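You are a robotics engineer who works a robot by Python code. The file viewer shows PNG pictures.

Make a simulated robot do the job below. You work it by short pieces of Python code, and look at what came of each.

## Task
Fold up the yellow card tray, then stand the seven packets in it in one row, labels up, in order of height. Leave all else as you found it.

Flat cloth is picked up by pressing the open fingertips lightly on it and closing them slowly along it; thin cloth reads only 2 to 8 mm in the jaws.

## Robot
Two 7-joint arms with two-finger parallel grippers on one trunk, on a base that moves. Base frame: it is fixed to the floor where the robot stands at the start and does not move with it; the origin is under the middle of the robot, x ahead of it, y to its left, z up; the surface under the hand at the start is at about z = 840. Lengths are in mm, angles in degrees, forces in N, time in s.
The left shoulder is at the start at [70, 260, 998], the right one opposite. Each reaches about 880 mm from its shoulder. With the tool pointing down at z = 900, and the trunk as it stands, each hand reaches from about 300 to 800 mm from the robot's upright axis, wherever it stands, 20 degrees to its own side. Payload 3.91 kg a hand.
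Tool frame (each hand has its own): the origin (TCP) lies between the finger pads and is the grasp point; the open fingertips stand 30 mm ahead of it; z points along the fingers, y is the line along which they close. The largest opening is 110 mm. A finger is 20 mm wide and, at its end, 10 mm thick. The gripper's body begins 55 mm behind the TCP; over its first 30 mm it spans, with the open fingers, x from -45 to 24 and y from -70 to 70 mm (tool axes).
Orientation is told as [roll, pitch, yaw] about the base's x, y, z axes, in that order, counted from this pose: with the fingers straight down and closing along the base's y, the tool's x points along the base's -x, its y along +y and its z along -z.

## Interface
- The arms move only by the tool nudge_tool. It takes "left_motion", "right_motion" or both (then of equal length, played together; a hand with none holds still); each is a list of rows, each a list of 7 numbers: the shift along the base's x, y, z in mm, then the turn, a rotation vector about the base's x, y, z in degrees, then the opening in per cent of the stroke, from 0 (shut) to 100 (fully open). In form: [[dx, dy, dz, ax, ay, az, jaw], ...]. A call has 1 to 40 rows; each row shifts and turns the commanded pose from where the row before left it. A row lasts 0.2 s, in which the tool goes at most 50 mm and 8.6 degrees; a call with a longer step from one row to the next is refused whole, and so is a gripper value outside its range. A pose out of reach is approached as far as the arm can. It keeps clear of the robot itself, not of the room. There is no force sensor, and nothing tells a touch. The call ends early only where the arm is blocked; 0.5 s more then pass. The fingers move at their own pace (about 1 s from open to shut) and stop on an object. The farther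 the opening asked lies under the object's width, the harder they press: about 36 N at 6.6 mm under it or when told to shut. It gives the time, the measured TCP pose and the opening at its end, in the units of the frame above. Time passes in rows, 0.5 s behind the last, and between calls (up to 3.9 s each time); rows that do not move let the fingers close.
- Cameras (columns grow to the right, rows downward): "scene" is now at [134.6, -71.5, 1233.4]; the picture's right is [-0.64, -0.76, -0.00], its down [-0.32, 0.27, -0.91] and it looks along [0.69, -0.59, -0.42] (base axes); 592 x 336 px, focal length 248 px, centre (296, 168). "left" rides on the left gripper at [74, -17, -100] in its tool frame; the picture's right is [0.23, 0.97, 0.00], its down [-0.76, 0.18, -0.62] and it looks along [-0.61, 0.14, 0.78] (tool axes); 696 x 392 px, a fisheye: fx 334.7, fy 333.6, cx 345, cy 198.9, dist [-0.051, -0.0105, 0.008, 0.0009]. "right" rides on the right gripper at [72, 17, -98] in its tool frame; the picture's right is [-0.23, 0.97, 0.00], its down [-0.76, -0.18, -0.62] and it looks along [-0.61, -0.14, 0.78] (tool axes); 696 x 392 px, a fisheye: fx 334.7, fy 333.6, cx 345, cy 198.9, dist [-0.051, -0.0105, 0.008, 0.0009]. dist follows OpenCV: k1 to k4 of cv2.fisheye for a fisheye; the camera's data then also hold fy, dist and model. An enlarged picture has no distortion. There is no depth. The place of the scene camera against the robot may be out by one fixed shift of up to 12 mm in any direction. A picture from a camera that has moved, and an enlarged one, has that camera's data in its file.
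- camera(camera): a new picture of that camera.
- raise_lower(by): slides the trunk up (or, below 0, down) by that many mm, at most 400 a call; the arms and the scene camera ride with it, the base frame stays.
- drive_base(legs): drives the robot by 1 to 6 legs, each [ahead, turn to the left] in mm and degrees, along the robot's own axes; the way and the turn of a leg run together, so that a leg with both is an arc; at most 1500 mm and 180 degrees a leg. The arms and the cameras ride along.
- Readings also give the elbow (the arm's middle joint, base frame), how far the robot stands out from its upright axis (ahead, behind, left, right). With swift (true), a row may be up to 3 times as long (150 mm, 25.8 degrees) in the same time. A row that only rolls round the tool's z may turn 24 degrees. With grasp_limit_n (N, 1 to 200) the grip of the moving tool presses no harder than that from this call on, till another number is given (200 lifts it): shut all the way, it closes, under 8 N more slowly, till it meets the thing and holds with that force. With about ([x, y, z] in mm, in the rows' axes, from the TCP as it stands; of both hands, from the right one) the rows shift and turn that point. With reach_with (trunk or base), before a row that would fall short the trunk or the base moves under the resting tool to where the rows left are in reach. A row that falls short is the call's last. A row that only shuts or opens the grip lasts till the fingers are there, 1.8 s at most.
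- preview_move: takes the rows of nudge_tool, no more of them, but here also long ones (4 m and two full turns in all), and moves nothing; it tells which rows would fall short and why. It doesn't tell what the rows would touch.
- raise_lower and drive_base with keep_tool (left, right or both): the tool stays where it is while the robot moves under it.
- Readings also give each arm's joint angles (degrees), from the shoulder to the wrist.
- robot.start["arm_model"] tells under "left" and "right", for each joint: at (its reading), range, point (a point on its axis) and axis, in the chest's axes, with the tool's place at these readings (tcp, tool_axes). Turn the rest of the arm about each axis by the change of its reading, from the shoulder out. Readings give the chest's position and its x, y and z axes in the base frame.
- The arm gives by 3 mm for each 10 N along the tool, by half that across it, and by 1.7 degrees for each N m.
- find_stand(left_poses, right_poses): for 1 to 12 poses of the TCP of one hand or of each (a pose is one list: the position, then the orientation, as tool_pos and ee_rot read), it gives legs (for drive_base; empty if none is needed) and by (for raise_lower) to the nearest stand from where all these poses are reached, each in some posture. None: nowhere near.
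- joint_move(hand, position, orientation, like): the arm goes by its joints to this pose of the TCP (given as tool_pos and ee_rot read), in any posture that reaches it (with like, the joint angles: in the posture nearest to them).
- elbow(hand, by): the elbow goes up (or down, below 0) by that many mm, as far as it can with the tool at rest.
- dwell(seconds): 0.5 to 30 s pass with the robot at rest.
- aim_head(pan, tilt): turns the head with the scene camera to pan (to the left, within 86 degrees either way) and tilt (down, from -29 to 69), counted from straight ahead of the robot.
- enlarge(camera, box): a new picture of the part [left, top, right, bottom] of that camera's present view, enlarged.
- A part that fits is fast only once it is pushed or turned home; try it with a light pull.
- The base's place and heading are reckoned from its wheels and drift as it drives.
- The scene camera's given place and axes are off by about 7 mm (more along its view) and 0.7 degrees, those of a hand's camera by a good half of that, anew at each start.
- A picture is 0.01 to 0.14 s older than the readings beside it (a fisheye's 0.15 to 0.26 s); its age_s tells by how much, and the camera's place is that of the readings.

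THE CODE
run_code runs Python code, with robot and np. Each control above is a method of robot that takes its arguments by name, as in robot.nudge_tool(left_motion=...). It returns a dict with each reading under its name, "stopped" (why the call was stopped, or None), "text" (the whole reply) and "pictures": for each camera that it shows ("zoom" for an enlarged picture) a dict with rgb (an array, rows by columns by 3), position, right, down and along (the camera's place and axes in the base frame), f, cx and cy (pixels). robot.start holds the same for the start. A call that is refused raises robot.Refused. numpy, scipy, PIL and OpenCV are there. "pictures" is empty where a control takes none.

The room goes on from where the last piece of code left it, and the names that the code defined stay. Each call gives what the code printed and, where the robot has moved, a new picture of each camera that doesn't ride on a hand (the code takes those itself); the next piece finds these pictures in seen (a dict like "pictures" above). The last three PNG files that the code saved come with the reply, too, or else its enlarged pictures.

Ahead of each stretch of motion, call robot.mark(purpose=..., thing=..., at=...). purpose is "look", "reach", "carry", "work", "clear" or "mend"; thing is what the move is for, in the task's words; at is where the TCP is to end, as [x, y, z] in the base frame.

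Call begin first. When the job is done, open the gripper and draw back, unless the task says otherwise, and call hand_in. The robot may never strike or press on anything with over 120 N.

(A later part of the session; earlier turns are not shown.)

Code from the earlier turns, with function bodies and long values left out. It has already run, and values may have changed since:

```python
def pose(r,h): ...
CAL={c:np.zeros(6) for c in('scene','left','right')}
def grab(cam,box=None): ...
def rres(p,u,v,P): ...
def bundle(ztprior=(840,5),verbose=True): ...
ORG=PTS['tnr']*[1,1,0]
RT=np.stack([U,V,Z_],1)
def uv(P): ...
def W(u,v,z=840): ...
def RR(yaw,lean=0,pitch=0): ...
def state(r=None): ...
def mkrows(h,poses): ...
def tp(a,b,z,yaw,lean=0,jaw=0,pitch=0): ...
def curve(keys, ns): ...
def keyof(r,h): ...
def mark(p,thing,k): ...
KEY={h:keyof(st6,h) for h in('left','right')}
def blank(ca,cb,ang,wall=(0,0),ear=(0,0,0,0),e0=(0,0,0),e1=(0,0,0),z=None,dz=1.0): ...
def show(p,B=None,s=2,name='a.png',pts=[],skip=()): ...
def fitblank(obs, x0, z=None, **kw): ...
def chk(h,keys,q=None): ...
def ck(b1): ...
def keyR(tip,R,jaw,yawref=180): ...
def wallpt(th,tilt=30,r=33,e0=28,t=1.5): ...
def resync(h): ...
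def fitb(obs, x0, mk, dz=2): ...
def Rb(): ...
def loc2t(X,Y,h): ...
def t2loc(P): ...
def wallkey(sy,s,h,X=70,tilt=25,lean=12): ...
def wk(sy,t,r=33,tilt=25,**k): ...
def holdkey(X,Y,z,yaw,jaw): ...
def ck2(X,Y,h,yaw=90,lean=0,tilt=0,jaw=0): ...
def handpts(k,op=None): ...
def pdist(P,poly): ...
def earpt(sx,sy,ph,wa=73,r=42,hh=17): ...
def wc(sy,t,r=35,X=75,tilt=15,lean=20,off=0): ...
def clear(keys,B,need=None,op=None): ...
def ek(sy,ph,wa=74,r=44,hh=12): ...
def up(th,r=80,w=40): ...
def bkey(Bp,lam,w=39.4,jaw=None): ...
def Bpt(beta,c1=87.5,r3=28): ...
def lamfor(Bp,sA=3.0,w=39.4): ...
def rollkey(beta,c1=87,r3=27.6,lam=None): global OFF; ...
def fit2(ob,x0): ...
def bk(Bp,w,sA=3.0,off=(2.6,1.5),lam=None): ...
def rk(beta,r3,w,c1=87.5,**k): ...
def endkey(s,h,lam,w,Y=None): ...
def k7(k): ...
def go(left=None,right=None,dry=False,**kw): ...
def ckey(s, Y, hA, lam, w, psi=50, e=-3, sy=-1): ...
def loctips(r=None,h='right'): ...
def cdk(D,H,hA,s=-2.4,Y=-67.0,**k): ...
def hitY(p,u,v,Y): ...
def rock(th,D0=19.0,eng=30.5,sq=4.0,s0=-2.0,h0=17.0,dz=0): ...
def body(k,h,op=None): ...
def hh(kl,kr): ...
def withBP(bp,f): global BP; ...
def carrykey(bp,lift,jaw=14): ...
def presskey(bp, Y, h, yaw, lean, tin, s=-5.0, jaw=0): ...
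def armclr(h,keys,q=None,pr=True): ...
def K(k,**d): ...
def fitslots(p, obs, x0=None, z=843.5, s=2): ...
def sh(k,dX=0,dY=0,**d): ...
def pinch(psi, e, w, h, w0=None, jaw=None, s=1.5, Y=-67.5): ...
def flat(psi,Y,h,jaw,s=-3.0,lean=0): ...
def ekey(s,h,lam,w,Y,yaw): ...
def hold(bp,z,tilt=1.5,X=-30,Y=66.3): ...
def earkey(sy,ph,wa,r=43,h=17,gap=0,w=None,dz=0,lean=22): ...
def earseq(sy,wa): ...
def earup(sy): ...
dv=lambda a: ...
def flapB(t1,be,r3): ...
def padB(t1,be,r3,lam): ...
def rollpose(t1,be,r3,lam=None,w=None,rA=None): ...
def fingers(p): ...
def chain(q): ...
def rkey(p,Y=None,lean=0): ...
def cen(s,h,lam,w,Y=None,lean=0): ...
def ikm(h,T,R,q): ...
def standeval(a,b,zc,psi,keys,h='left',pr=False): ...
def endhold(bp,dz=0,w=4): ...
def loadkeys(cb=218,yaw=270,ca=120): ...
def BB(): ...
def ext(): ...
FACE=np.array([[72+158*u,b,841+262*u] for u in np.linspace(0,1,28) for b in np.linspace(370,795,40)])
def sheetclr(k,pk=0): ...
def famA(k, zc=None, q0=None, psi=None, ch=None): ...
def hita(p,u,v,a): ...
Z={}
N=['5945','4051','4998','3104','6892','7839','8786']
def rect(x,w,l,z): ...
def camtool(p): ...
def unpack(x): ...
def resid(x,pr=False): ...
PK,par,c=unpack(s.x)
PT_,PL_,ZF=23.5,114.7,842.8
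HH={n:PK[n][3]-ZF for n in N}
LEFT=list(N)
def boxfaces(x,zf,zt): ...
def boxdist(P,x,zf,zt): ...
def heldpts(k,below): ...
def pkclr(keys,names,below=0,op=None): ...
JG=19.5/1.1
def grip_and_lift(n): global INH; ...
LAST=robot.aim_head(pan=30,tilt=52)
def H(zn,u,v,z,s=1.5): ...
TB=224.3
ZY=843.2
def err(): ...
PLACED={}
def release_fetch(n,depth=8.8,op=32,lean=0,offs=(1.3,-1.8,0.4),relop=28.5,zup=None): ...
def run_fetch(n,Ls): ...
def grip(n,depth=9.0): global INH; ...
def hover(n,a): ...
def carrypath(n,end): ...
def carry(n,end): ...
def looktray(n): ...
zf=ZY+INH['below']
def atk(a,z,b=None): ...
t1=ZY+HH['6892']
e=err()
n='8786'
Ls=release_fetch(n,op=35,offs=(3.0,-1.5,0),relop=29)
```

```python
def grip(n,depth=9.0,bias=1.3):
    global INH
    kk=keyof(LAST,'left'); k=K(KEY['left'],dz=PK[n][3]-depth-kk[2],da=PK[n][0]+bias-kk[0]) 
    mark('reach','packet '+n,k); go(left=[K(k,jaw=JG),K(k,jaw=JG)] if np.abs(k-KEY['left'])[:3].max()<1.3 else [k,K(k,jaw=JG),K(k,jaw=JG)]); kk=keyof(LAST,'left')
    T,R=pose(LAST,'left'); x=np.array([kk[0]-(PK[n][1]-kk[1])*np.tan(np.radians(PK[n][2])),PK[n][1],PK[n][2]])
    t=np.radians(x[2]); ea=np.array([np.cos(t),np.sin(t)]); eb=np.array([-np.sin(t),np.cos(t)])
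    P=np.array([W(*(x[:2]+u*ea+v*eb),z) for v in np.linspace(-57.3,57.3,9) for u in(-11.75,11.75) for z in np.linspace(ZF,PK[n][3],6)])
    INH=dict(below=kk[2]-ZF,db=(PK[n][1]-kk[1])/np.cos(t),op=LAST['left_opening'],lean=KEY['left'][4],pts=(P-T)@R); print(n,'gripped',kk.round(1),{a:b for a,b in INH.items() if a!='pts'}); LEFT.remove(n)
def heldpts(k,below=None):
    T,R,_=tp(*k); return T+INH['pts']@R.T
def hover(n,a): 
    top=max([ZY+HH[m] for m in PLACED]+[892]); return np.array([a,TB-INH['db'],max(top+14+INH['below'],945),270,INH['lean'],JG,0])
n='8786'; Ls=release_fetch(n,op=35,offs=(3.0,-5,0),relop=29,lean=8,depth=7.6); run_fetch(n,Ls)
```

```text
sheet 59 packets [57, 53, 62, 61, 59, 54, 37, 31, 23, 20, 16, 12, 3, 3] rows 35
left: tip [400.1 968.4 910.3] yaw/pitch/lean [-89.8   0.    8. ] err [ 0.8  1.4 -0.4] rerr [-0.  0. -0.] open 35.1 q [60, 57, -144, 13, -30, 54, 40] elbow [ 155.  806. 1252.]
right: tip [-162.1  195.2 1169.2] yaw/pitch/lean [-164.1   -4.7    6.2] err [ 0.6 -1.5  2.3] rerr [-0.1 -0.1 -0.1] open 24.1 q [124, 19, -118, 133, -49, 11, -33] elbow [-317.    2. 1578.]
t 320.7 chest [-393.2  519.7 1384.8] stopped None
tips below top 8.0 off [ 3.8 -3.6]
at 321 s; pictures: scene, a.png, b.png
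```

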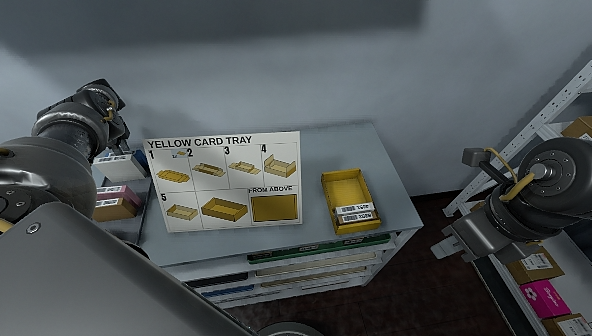

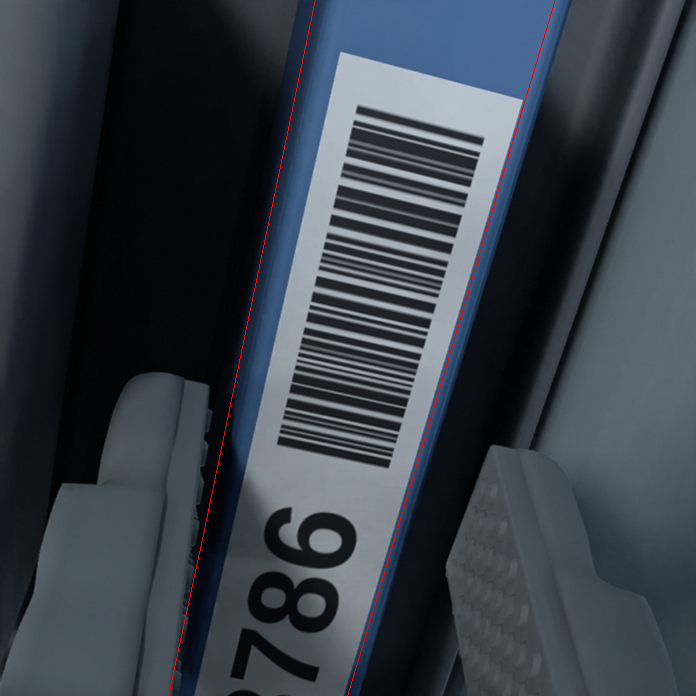

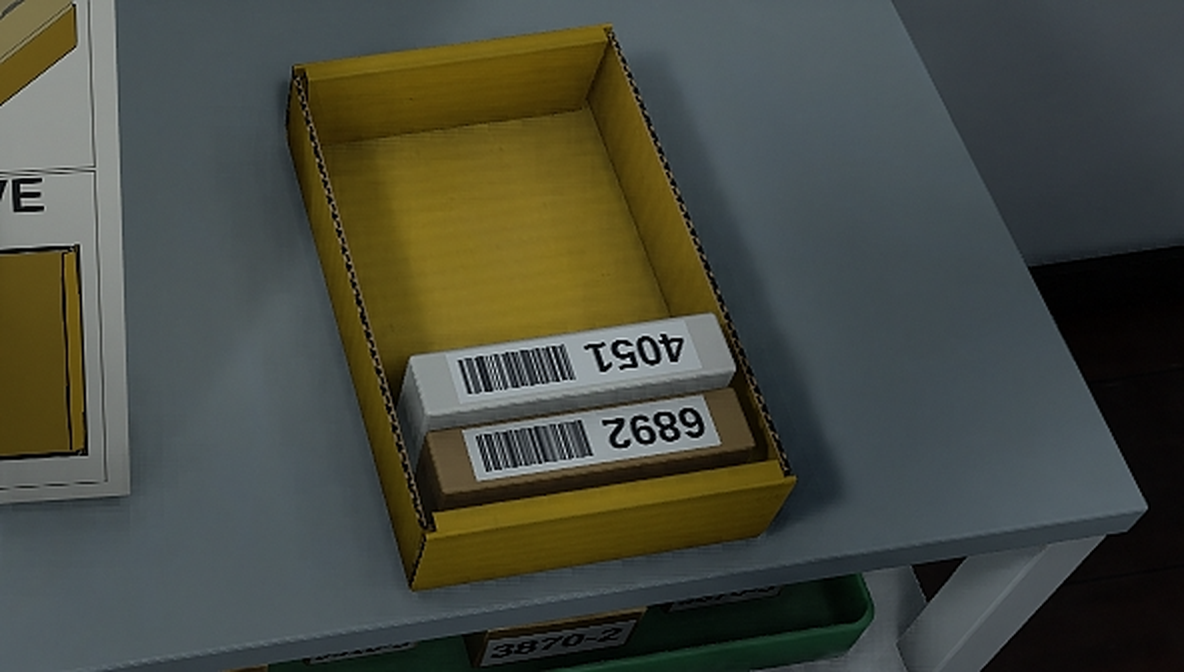

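```python
grip(n,depth=7.9,bias=3.3)
def looktray(n):
    Z['H']=grab('left',[180,0,455,230]); show(Z['H'],None,1.5,'a.png'); z=grab('scene',[310,150,410,245]); show(z,None,2,'b.png')
carry(n,hover(n,PLACED['4051']+23.6+7)); looktray(n)
```

```text
8786 gripped [399.9 968.3 911.9 -89.7   8.1  22.1  -0.1] {'below': np.float64(69.09933550525966), 'db': np.float64(3.738443408076979), 'op': 24.3, 'lean': np.float64(8.0)}
sheet 45 packets [16, 21, 30, 31, 31, 26, 22, 26, 42, 42, 40, 47, 35, 18, 14, 30] placed [80, 52, 37, 29, 23, 18, 16]
Traceback (most recent call last):
  File "code160", line 5, in <module>
    carry(n,hover(n,PLACED['4051']+23.6+7)); looktray(n)
    ~~~~~^^^^^^^^^^^^^^^^^^^^^^^^^^^^^^^^^^
  File "code151", line 18, in carry
    mark('carry','packet '+n,Ls[-1]); go(left=Ls); state(); print(err())
                                      ~~^^^^^^^^^
  File "code64", line 13, in go
    return _go2(out.get('left'),out.get('right'),dry,**kw)
  File "code44", line 11, in go
    if 'every row is in reach' not in t: raise RuntimeError(t)
                                         ^^^^^^^^^^^^^^^^^^^^^
RuntimeError: left hand would fall short: row 9, 10, 11, 12, 13, 14, 15, 16, 33 (row 9: joint 5 at its end (1 is at the shoulder); short by 17.0 mm and 1.0 degrees; another posture of the arm reaches the last pose; with reach_with the robot looks for a place from which the rows are in reach)
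at 323 s; pictures: scene
```

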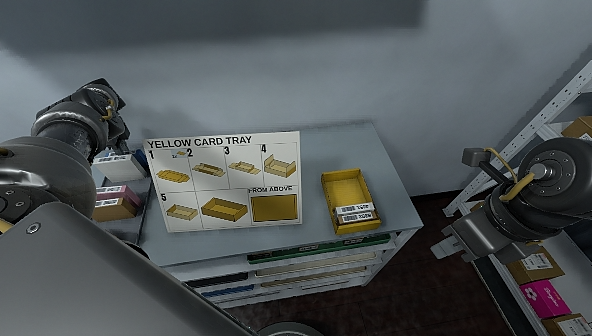

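```python
import io,contextlib
def prev(Ls):
    buf=io.StringIO()
    with contextlib.redirect_stdout(buf): go(left=Ls,dry=True)
    t=buf.getvalue(); return 'OK' if 'every row is in reach' in t else t.split('short: ')[1][:110]
z=grab('left',[305,110,425,230]); show(z,None,1.3,'a.png')
def path2(end,ln,pt,bb,zt):
    k=KEY['left'].copy(); ex=max(0,INH['below']-55)*0.6
    way=[k,K(k,dz=8),K(k,z=1025,lean=0),np.array([235,bb,zt,270,ln,JG,pt]),np.array([68,850,zt,270,min(ln,-8),JG,12]),np.array([54,660,1010+ex,270,-8,JG,14]),np.array([55,450,1005+ex,270,-4,JG,10]),end]
    return curve(way,[1,4,5,6,5,5,7])
end=hover(n,94.6); print(end)
for ln,pt,bb in((-2,4,950),(-8,4,950),(-8,-8,950),(-8,10,950),(-14,0,950),(-8,0,1000),(0,-10,950),(-14,8,950)):
    Ls=path2(end,ln,pt,bb,1062); print(ln,pt,bb,min(pkclr(Ls[3:18],LEFT,1,23)),prev(Ls))
```

```text
[ 94.6 220.6 990.8 270.    8.   17.7   0. ]
-2 4 950 16 row 9, 10, 11, 12, 13, 14, 15, 16, 33 (row 9: joint 5 at its end (1 is at the shoulder); short by 39.0 mm and 
-8 4 950 15 OK
-8 -8 950 15 OK
-8 10 950 16 row 9, 10, 11, 12, 13, 14, 15, 16 (row 9: joint 3, 5 at its end (1 is at the shoulder); short by 21.0 mm and 1
-14 0 950 13 OK
-8 0 1000 15 OK
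0 -10 950 16 OK
-14 8 950 14 row 9, 10, 11, 12, 13, 14, 15, 16, 17 (row 9: joint 3, 5 at its end (1 is at the shoulder); short by 21.0 mm a
at 323 s; pictures: scene, a.png
```

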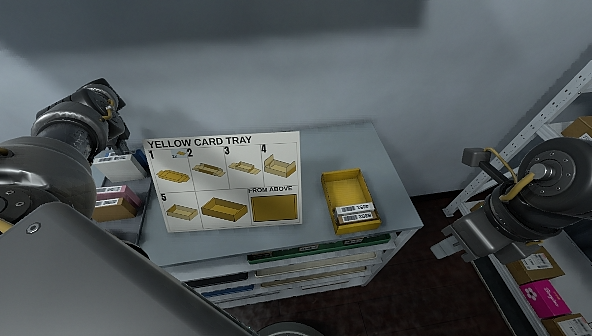

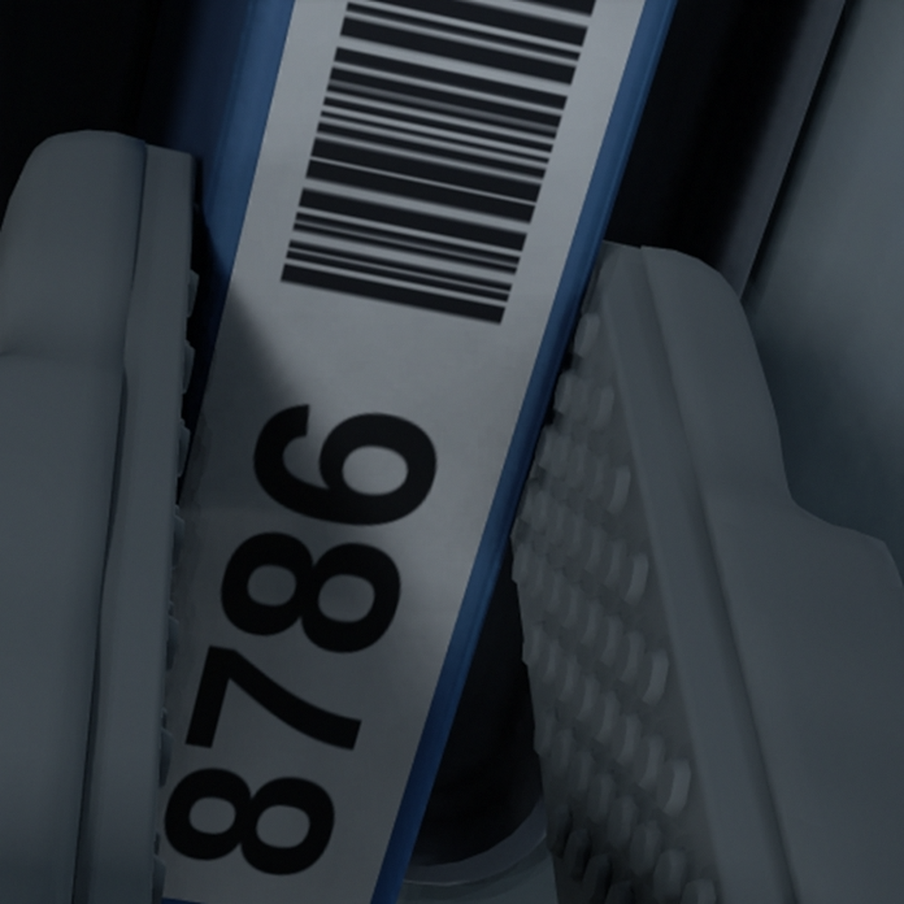

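```python
def carryL(n,Ls):
    sc=[sheetclr(k,INH['below']) for k in Ls]; pc=pkclr(Ls,LEFT,1,23) if LEFT else [99]
    tc=[round(min([boxdist(heldpts(k),np.array([PLACED[m],TB,0]),ZY,ZY+HH[m]) for m in PLACED])) for k in Ls[-7:]]
    hs=min(np.linalg.norm(((heldpts(k)-ORG)@RT)[:,None]-FACE[None,::3],axis=2).min() for k in Ls)
    print('sheet',min(sc),round(hs),'packets',pc[:18],'placed',tc); assert min(sc)>=33 and hs>=30 and min(pc)>=4 and min(tc)>=9
    mark('carry','packet '+n,Ls[-1]); go(left=Ls); state(); print(err())
Ls=path2(end,-7,-4,955,1064); print(prev(Ls)); carryL(n,Ls); looktray(n)
```

```text
OK
sheet 45 42 packets [16, 21, 29, 31, 31, 20, 17, 25, 45, 40, 41, 51, 30, 21, 18, 32, 58, 89] placed [80, 52, 37, 29, 23, 18, 16]
left: tip [ 94.5 220.6 990.2] yaw/pitch/lean [-90.   -0.1   7.7] err [-0.2  0.1 -0.6] rerr [-0.3 -0.1  0. ] open 23.9 q [89, -4, -117, 60, -74, 14, 104] elbow [  82.  401. 1371.]
right: tip [-162.   194.9 1169. ] yaw/pitch/lean [-164.2   -4.5    6.1] err [ 0.8 -1.7  2.1] rerr [-0.1  0.1 -0.2] open 24.1 q [123, 19, -118, 133, -49, 10, -33] elbow [-317.    2. 1579.]
t 331.1 chest [-393.   520.1 1388.8] stopped None
[-0.1 -0.  -0.6]
at 331 s; pictures: scene, a.png, b.png
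```

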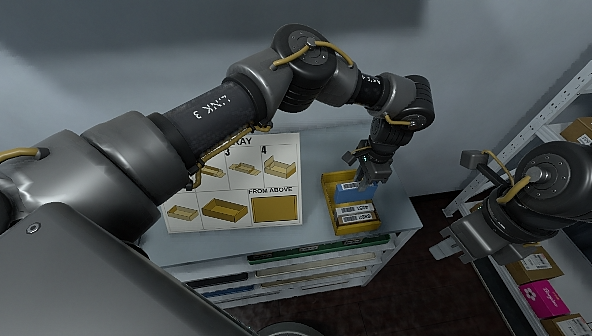

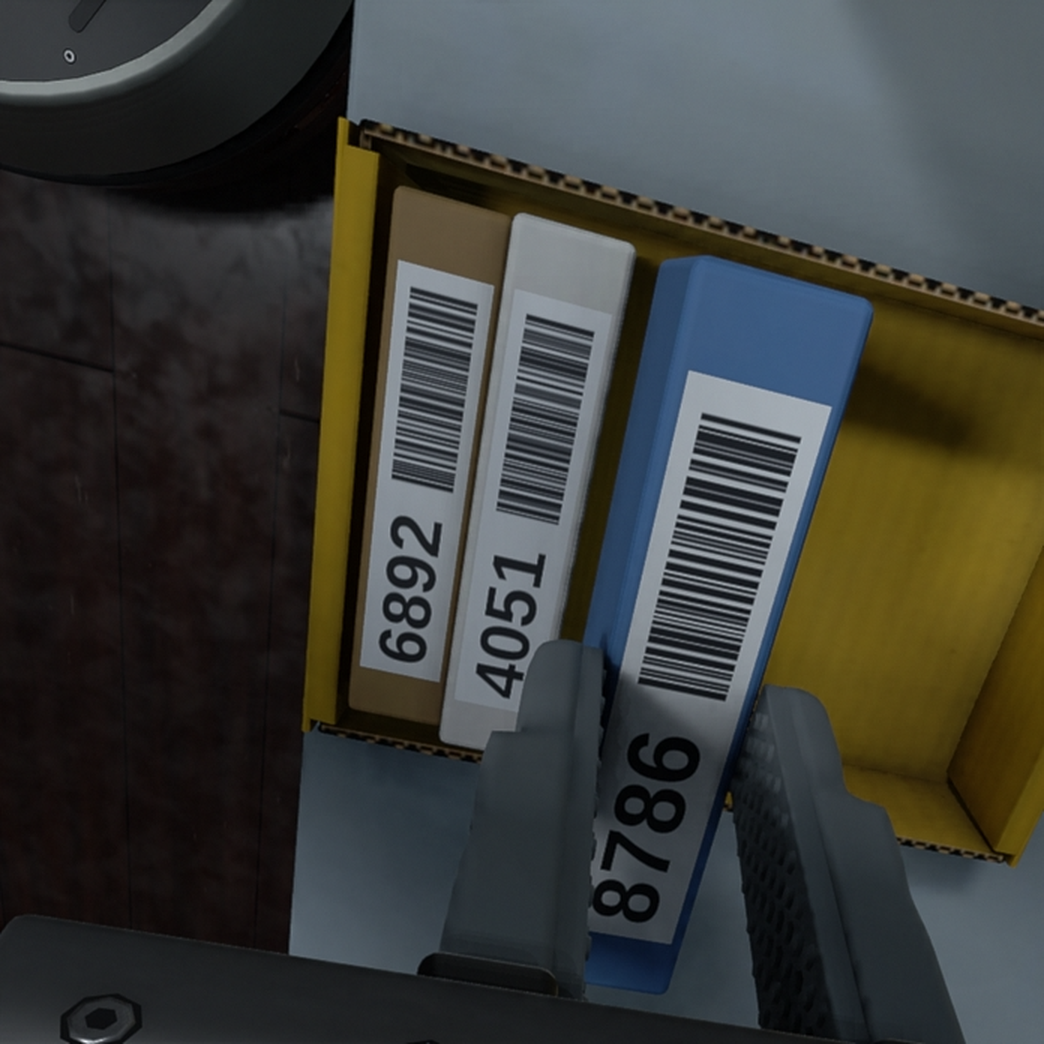

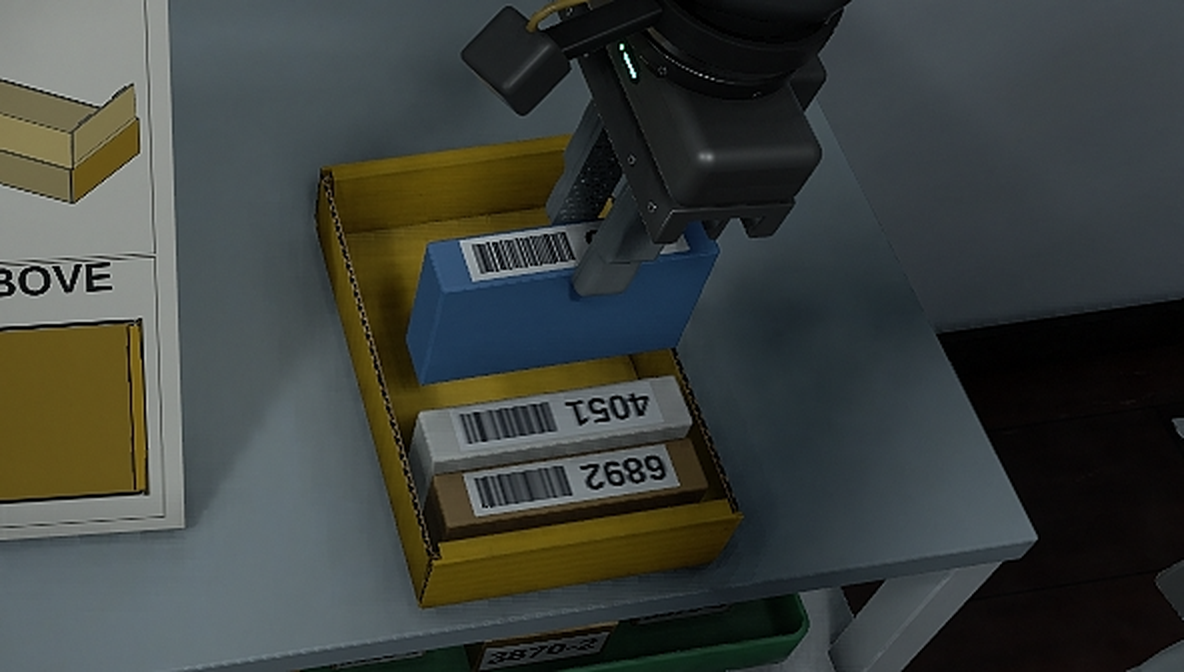

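```python
def rel(n,prevn,held,nb,bot=None):
    kk=keyof(LAST,'left'); top=kk[2]-INH['below']+HH[n]
    a=[H('H',*p,top) for p in held]; b=[H('H',*p,ZY+HH[prevn]) for p in nb]
    ha=(a[0]+a[1])/2; hb=(b[0]+b[1])/2
    print('held',a,'width',(a[1]-a[0])[0].round(1),'\nneigh',b,'\ncentres apart',(ha-hb)[:2].round(1),'hand',kk[:3].round(1))
    if bot: print('bottom corner',H('H',*bot,top-HH[n]))
    return kk,(ha-hb)[:2]
kk,d=rel(n,'4051',[(689,371),(831,407),(671,944)],[(514,290),(611,315),(455,702)],(658,258))
```

```text
held [array([ 83.7, 269.4, 996.5]), array([102.7, 269.6, 996.5]), array([103.4, 182. , 996.5])] width 19.0 
neigh [array([ 54.3, 269.9, 907.7]), array([ 74.1, 270.1, 907.7]), array([ 54.6, 180.3, 907.7])] 
centres apart [29.  -0.5] hand [ 94.5 220.6 990.2]
bottom corner [ 80.4 281.6 921.1]
at 331 s; pictures: none, as the robot has not moved
```

```python
z=grab('left',[305,110,425,230]); show(z,None,1.3,'a.png')
z=grab('scene',[330,172,386,212]); show(z,None,2,'b.png')
```

```text
at 331 s; pictures: a.png, b.png
```

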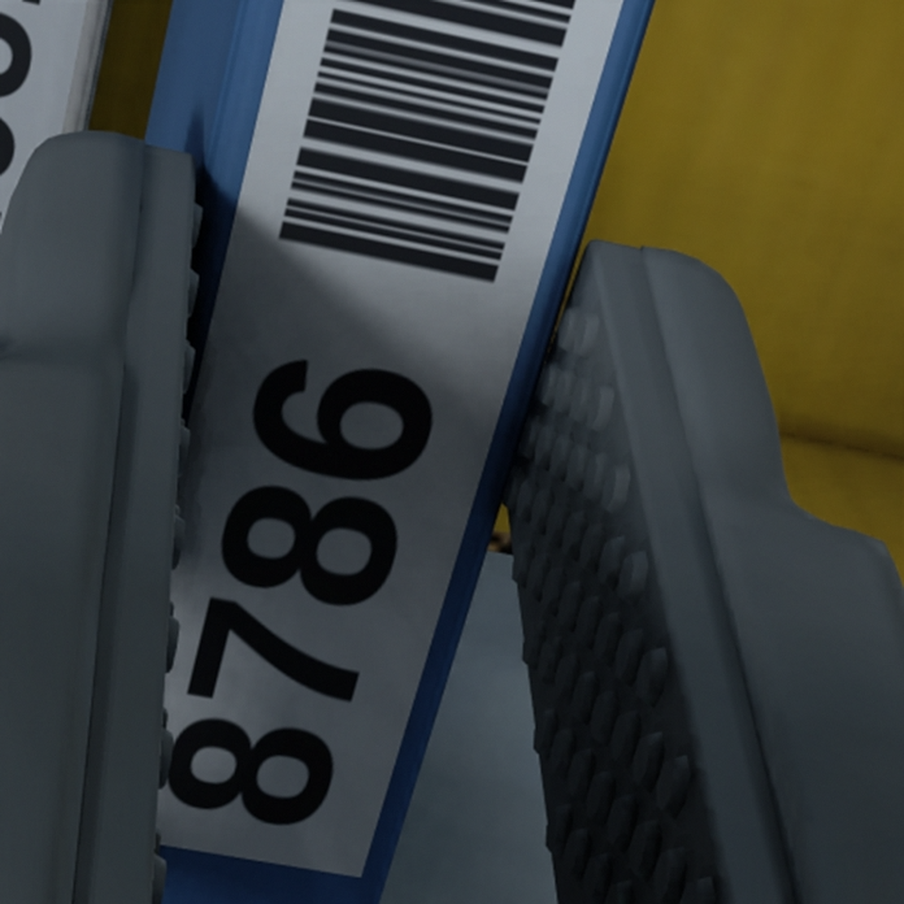

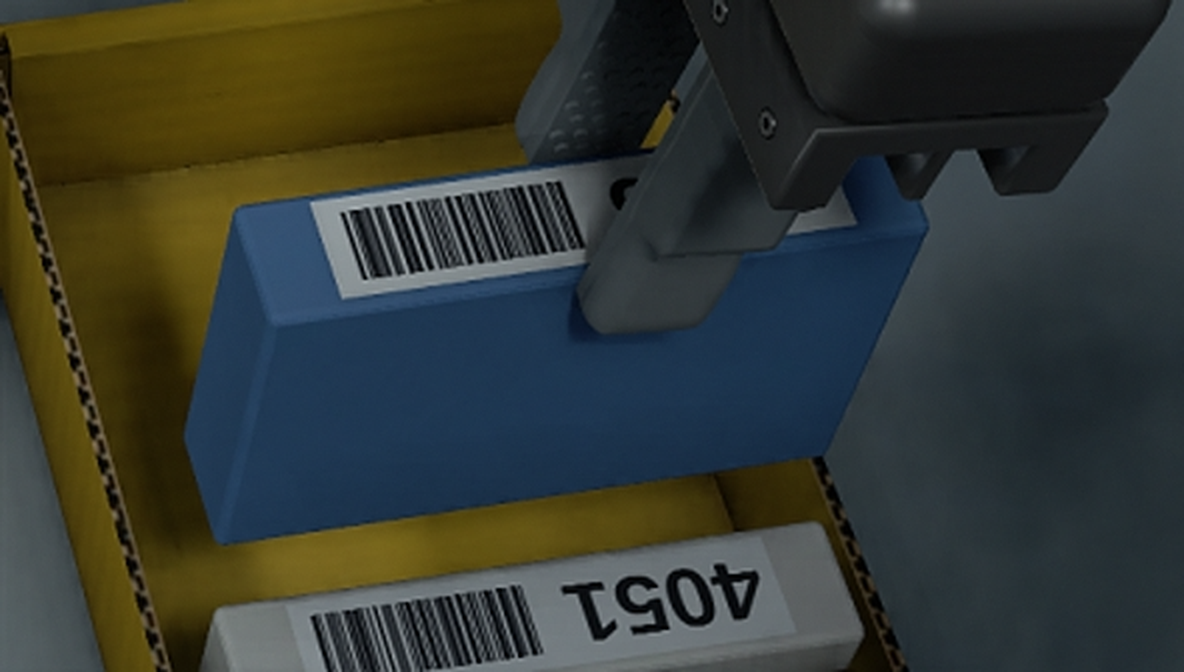

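```python
INH['below']+=3
def place(n,afin,db=0,gap0=5,press=1.2):
    global e
    e=err(); kk=keyof(LAST,'left'); zf=ZY+INH['below']; b=kk[1]+db
    Ls=curve([KEY['left'],atk(afin+gap0,(kk[2]+zf)/2+5,b),atk(afin+gap0-1,zf+9,b),atk(afin+1.2,zf+2.2,b),atk(afin,zf+0.6,b),atk(afin,zf-press,b)],[2,2,1,1,1])
    mark('carry','packet '+n,Ls[-1]); go(left=Ls); state(); print(err(),'floor contact expected at',zf.round(1))
    PLACED[n]=keyof(LAST,'left')[0]
    Z['U1']=grab('left',[180,0,440,215]); show(Z['U1'],None,1.5,'a.png'); z=grab('scene',[315,175,400,245]); show(z,None,2,'b.png')
place(n,89.3,db=0.3)
```

```text
left: tip [ 88.5 220.  914.9] yaw/pitch/lean [-90.    0.    7.7] err [-0.9 -0.8  0.2] rerr [-0.3 -0.   0. ] open 23.9 q [81, -7, -121, 50, -69, 12, 100] elbow [  60.  392. 1315.]
right: tip [-162.   194.3 1170.3] yaw/pitch/lean [-164.2   -4.5    6.2] err [ 0.8 -2.4  3.4] rerr [-0.   0.1 -0.2] open 24.1 q [123, 19, -118, 133, -49, 10, -33] elbow [-317.    2. 1579.]
t 333.0 chest [-393.6  518.6 1389.8] stopped None
[-0.9 -0.9  0.1] floor contact expected at 915.3
at 333 s; pictures: scene, a.png, b.png
```

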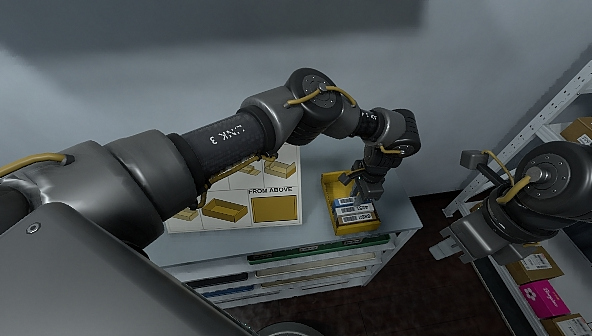

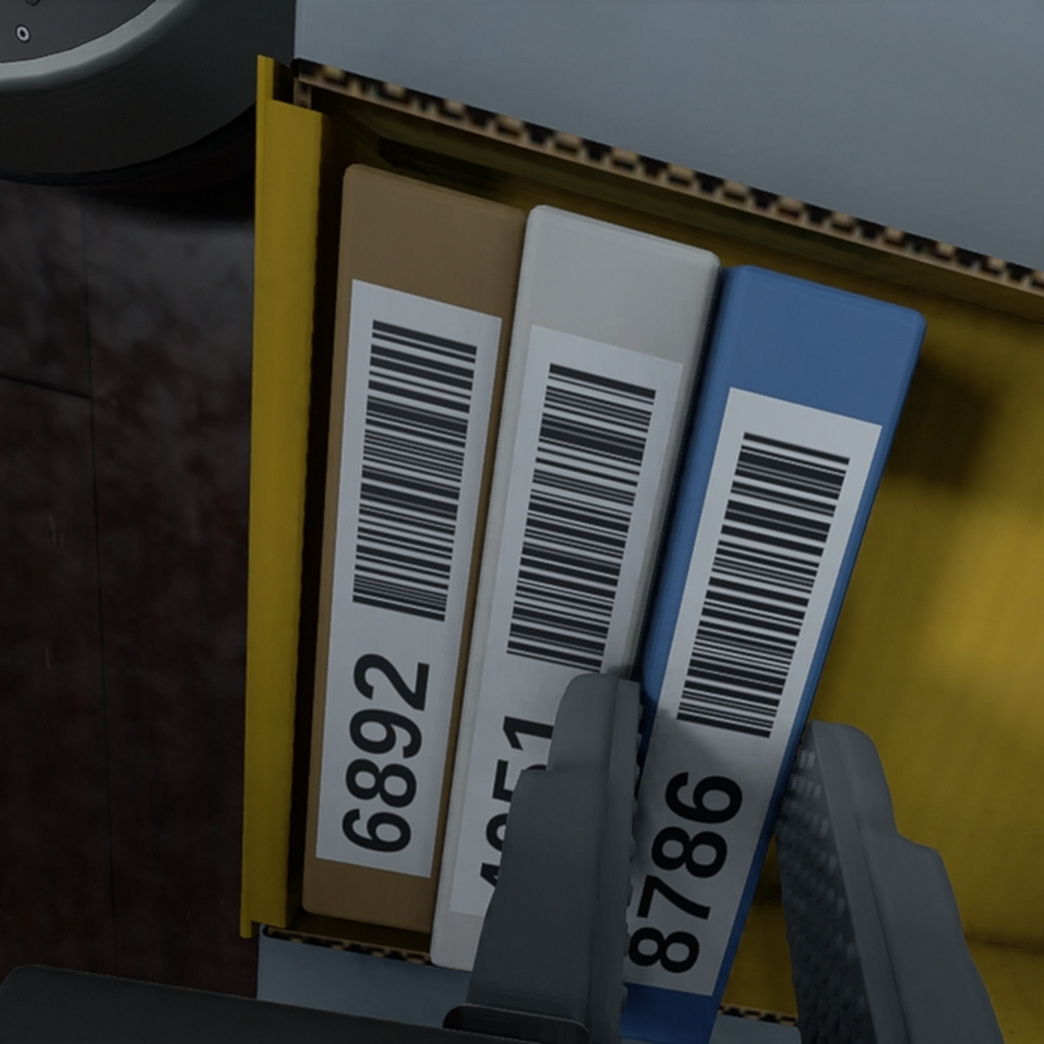

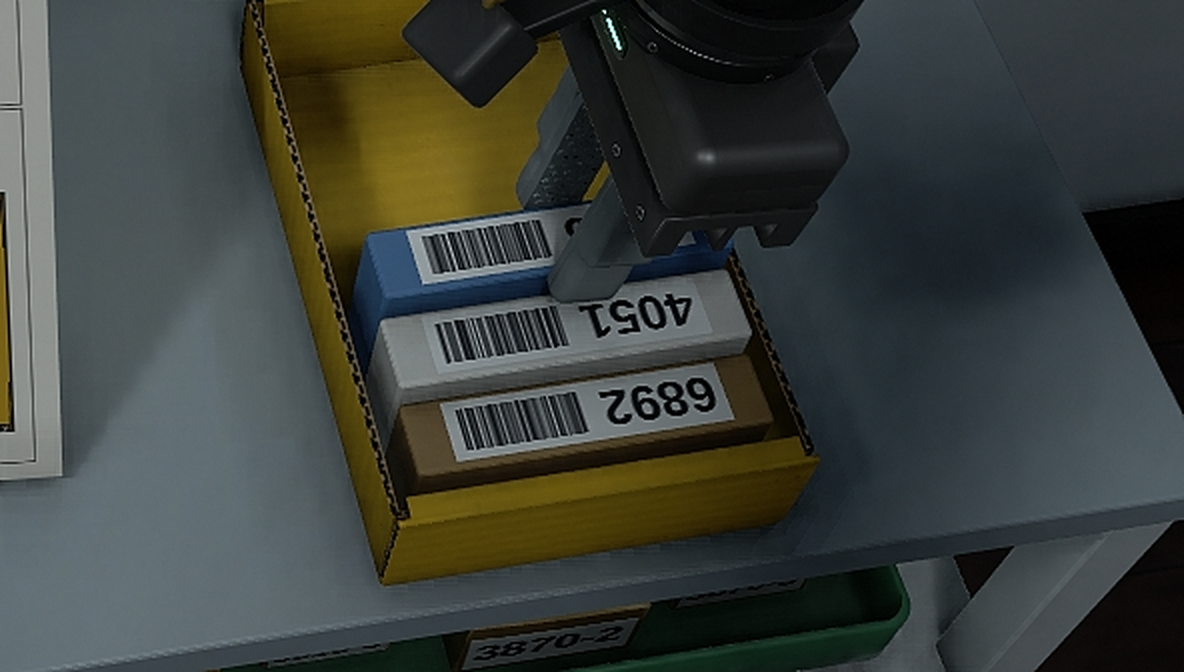

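```python
CAL['left'][:3]+=1.8*np.array([0.97,0.18,0.14])
for m in N: PK[m][0]+=1.8
def release_to(n,op=35,da=0,relop=29):
    k=KEY['left'].copy(); ko=K(k,jaw=relop/1.1); j=op/1.1; x=PK[n]
    za=max([PK[m][3] for m in LEFT if abs(PK[m][0]-x[0])<50])+12
    g=np.array([x[0]+da,x[1]-1,za,270+x[2],0,j,0]); zr=max([PK[m][3] for m in LEFT if PK[m][0]<x[0]+1])+26
    way=[ko,K(ko,dz=28),np.array([55,450,max(1005,k[2]+45),270,-4,j,10]),np.array([54,660,1012,270,-8,j,14]),np.array([68,850,1015,270,-8,j,12])]; ns=[2,7,5,5]
    if x[0]>150: way.append(np.array([0.55*x[0]+35,950,max(zr,995),270,-2,j,2])); ns+=[4 if x[0]<250 else 5,3 if x[0]<250 else 5]
    else: ns+=[5]
    Ls=curve(way+[g],ns)
    for q in Ls: q[5]=ko[5] if q[2]<k[2]+10 and q[1]<400 else j
    Ls=[ko,ko]+Ls; sc=[sheetclr(q) for q in Ls]; pc=pkclr(Ls,LEFT); print('sheet',min(sc),'packets',pc[-12:],'rows',len(Ls)); assert min(sc)>=35 and min(pc)>=9
    mark('reach','packet '+n,Ls[-1]); go(left=Ls); state(); print(err())
    Z['H']=grab('left',[250,10,460,220]); T,R=pose(LAST,'left'); o=LAST['left_opening']/2+0.4
    show(Z['H'],{m:boxfaces(PK[m],ZF,PK[m][3])[0] for m in LEFT},1.5,'a.png',pts=[T+R@np.array([10,sg*o,30]) for sg in(-1,1)])
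    z=grab('scene',[315,165,400,245]); show(z,None,2,'b.png')
n='4998'; release_to(n,op=32,da=0)
```

```text
sheet 58 packets [208, 168, 131, 98, 71, 53, 48, 41, 38, 39, 34, 12] rows 28
left: tip [190.8 970.2 952.3] yaw/pitch/lean [-89.8   0.   -0. ] err [-0.1 -1.  -0.2] rerr [-0.  -0.   0.2] open 31.9 q [77, 104, -115, 90, -52, 3, 26] elbow [   8. 1013. 1391.]
right: tip [-162.3  195.2 1168.4] yaw/pitch/lean [-164.1   -4.7    6.2] err [ 0.4 -1.5  1.5] rerr [-0.1 -0.1 -0.1] open 24.1 q [124, 19, -118, 133, -49, 10, -33] elbow [-316.    3. 1580.]
t 339.8 chest [-394.7  519.9 1387.2] stopped None
[-0.1 -1.  -0.2]
at 340 s; pictures: scene, a.png, b.png
```

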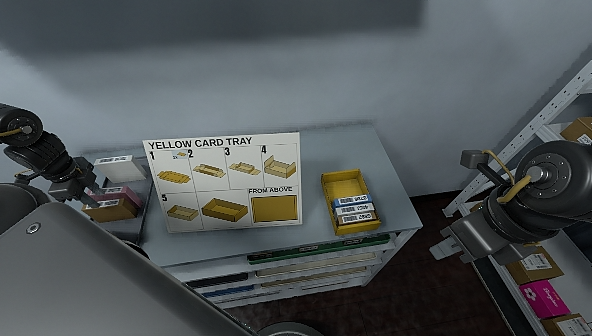

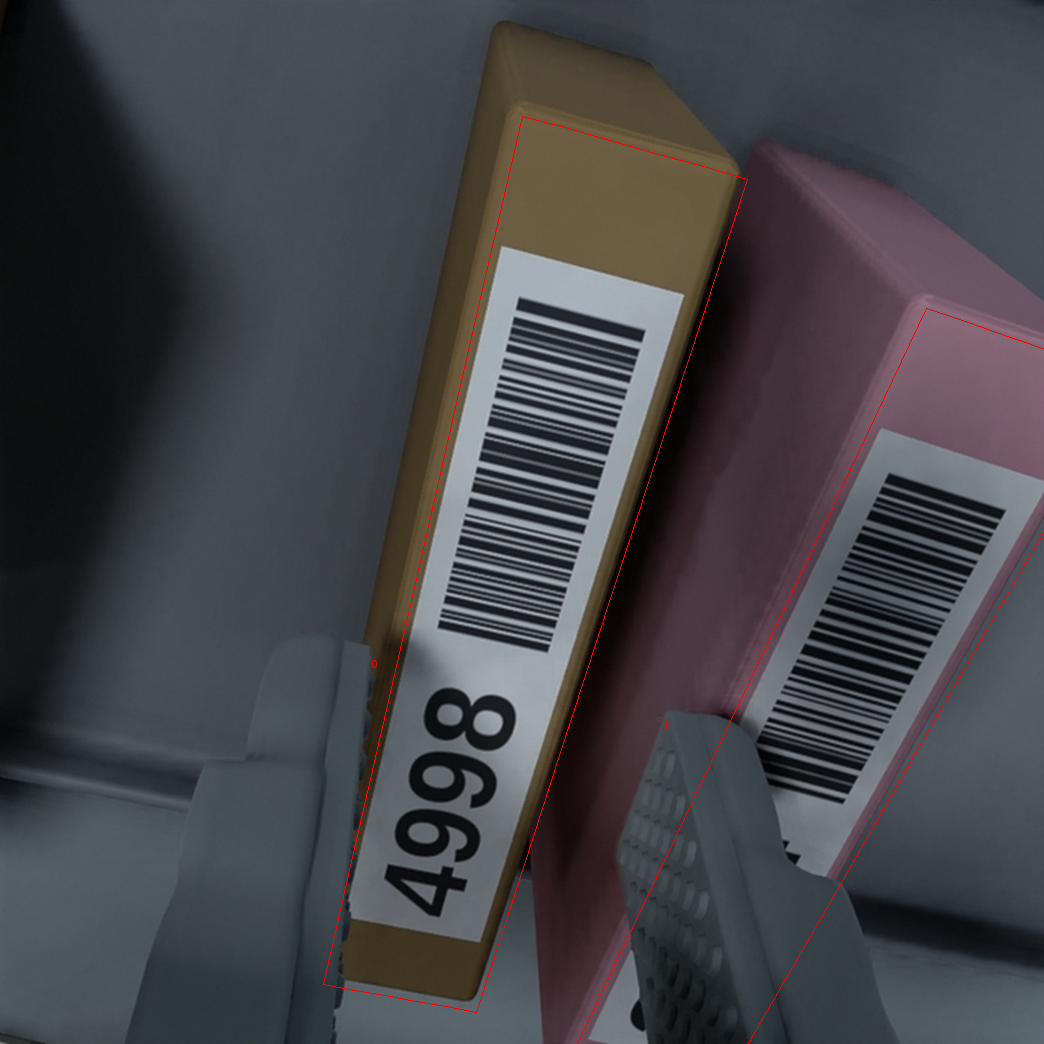

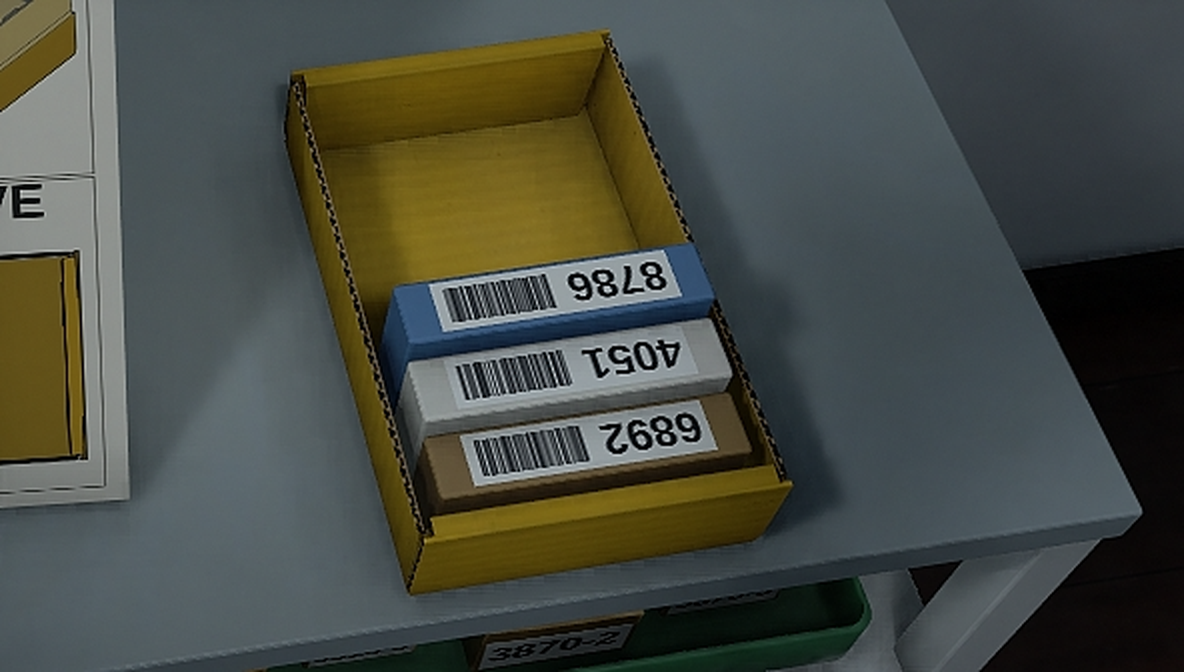

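```python
JG=16/1.1
def down(n,a,depth=10.0):
    global e
    e=err(); x=PK[n]; kk=keyof(LAST,'left'); b=x[1]
    Ls=curve([KEY['left'],atk(a,kk[2]-8,b),atk(a,x[3]-depth+6,b),atk(a,x[3]-depth,b)],[1,max(1,int((kk[2]-x[3])/14)),1])
    mark('reach','packet '+n,Ls[-1]); go(left=Ls); kk=keyof(LAST,'left'); print(kk.round(1),'depth',(x[3]-kk[2]).round(1),err())
    z=grab('left',[275,70,455,240]); show(z,None,1.3,'a.png')
down(n,188.4)
```

```text
[188.2 973.1 919.8 -89.8  -0.   29.    0. ] depth 9.8 [-0.4 -0.2  0. ]
at 341 s; pictures: scene, a.png
```

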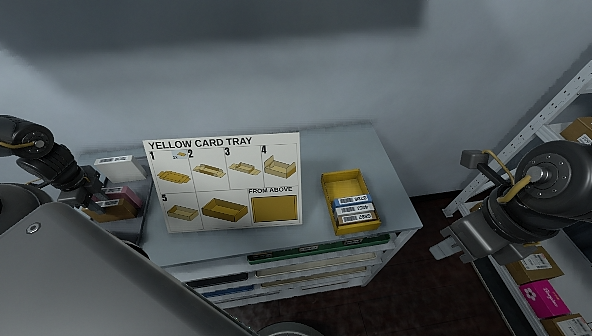

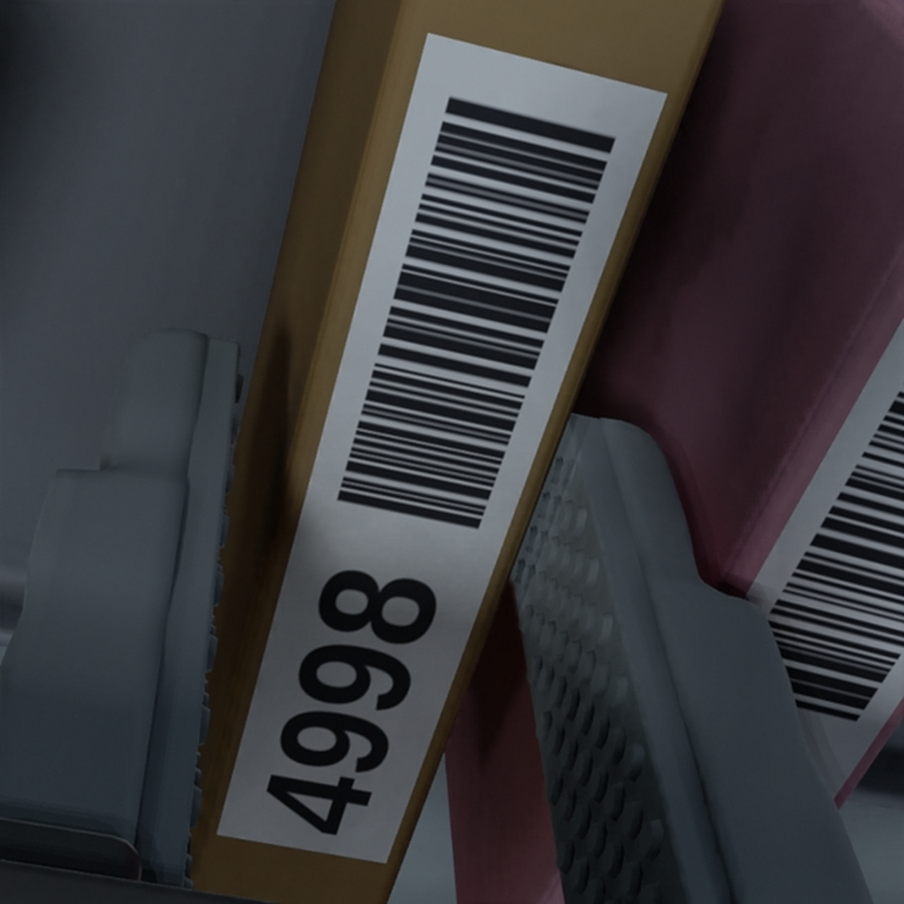

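```python
import inspect
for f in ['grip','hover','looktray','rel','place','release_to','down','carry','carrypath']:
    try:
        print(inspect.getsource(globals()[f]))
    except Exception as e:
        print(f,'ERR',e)
```

```text
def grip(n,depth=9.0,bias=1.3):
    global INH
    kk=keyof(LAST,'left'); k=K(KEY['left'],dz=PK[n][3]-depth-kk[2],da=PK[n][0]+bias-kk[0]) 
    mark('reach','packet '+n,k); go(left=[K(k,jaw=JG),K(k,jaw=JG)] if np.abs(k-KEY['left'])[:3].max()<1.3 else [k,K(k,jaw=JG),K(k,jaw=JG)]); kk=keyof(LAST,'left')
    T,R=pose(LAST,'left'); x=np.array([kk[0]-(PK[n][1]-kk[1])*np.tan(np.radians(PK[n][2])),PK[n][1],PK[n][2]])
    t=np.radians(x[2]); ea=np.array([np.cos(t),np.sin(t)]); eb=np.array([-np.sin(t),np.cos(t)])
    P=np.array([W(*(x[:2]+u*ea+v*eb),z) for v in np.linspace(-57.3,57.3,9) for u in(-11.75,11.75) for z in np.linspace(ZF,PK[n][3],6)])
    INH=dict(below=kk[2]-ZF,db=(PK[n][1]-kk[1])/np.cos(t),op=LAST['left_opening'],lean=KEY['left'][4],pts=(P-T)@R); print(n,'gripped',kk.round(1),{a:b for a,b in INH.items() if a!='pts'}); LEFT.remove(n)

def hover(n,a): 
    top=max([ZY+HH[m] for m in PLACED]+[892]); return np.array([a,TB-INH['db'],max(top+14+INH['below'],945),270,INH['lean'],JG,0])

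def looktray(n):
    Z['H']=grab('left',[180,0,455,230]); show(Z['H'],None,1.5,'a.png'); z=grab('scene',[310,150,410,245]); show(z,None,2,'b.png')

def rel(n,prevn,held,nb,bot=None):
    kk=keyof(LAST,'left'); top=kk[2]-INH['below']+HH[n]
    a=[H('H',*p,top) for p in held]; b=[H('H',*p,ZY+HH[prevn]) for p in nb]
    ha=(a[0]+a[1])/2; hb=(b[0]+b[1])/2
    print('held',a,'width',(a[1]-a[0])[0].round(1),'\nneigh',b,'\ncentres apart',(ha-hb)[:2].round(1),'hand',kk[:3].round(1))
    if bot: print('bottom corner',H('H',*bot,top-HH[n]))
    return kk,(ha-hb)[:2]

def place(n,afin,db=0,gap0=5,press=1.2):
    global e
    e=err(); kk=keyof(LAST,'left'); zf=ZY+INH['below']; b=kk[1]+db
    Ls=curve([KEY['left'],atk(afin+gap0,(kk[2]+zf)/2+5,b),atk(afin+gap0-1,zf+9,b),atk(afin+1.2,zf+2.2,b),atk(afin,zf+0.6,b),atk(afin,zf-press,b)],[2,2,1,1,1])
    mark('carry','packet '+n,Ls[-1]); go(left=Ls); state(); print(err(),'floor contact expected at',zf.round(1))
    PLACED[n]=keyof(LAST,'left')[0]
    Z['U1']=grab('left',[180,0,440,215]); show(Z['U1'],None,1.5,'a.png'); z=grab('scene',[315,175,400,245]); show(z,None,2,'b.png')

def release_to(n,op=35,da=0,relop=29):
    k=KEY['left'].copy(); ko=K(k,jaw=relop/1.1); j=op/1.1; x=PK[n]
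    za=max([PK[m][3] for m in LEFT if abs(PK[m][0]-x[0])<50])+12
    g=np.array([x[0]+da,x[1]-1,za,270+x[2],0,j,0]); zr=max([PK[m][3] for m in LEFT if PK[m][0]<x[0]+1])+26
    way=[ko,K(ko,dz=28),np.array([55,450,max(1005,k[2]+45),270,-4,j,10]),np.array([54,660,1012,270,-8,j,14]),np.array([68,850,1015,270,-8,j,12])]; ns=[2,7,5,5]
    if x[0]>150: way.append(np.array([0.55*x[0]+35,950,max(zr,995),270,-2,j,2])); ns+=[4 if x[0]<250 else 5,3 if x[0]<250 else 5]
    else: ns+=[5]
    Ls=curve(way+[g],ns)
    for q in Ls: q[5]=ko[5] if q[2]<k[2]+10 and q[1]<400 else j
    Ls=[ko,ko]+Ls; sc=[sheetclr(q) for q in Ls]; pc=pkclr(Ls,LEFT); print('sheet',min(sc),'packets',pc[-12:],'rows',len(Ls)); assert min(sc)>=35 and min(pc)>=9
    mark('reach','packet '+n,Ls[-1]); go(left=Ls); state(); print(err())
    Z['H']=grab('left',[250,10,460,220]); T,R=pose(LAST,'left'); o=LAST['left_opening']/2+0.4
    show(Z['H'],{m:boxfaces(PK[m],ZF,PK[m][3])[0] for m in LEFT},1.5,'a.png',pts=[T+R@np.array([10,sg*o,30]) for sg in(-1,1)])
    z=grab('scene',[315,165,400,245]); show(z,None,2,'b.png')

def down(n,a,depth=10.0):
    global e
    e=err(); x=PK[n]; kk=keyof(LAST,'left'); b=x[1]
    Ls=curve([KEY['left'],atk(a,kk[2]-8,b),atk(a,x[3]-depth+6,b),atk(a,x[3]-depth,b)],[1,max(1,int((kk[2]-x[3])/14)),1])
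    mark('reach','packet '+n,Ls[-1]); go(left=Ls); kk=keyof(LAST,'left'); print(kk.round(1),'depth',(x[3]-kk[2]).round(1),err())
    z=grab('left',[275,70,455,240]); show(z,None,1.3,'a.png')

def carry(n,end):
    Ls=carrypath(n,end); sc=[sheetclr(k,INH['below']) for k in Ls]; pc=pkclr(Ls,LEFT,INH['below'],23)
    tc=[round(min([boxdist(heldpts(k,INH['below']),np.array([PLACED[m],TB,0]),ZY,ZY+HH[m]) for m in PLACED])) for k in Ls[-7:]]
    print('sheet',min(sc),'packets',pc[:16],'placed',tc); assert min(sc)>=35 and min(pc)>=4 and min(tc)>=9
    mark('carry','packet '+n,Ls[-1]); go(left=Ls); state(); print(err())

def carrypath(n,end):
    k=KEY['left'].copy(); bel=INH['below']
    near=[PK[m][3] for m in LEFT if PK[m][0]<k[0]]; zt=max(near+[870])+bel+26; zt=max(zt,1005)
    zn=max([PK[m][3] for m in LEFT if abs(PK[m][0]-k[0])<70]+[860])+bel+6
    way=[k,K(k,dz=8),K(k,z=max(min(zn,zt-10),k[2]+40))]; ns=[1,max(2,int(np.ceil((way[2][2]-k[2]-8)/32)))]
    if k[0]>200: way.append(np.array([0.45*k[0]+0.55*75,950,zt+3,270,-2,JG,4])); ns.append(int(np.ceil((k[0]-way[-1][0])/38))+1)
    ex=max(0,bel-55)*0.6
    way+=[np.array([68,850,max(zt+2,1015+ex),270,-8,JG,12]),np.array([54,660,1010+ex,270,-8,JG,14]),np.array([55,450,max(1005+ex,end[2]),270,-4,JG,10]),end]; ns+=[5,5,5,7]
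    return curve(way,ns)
at 341 s; pictures: none, as the robot has not moved
```

```python
n='4998'
grip(n,depth=10,bias=-1.3)
end=hover(n,PLACED['8786']+23.6+7); print(end)
Ls=carrypath(n,end); print(prev(Ls))
z=grab('left',[275,70,455,240]); show(z,None,1.3,'a.png')
```

```text
4998 gripped [189.7 973.5 919.5 -89.8  -0.   21.5   0.1] {'below': np.float64(76.7000456926014), 'db': np.float64(-1.2861001843445221), 'op': 23.7, 'lean': np.float64(1.6653345369377348e-16)}
[ 119.1  225.6 1009.3  270.     0.    14.5    0. ]
OK
at 343 s; pictures: scene, a.png
```

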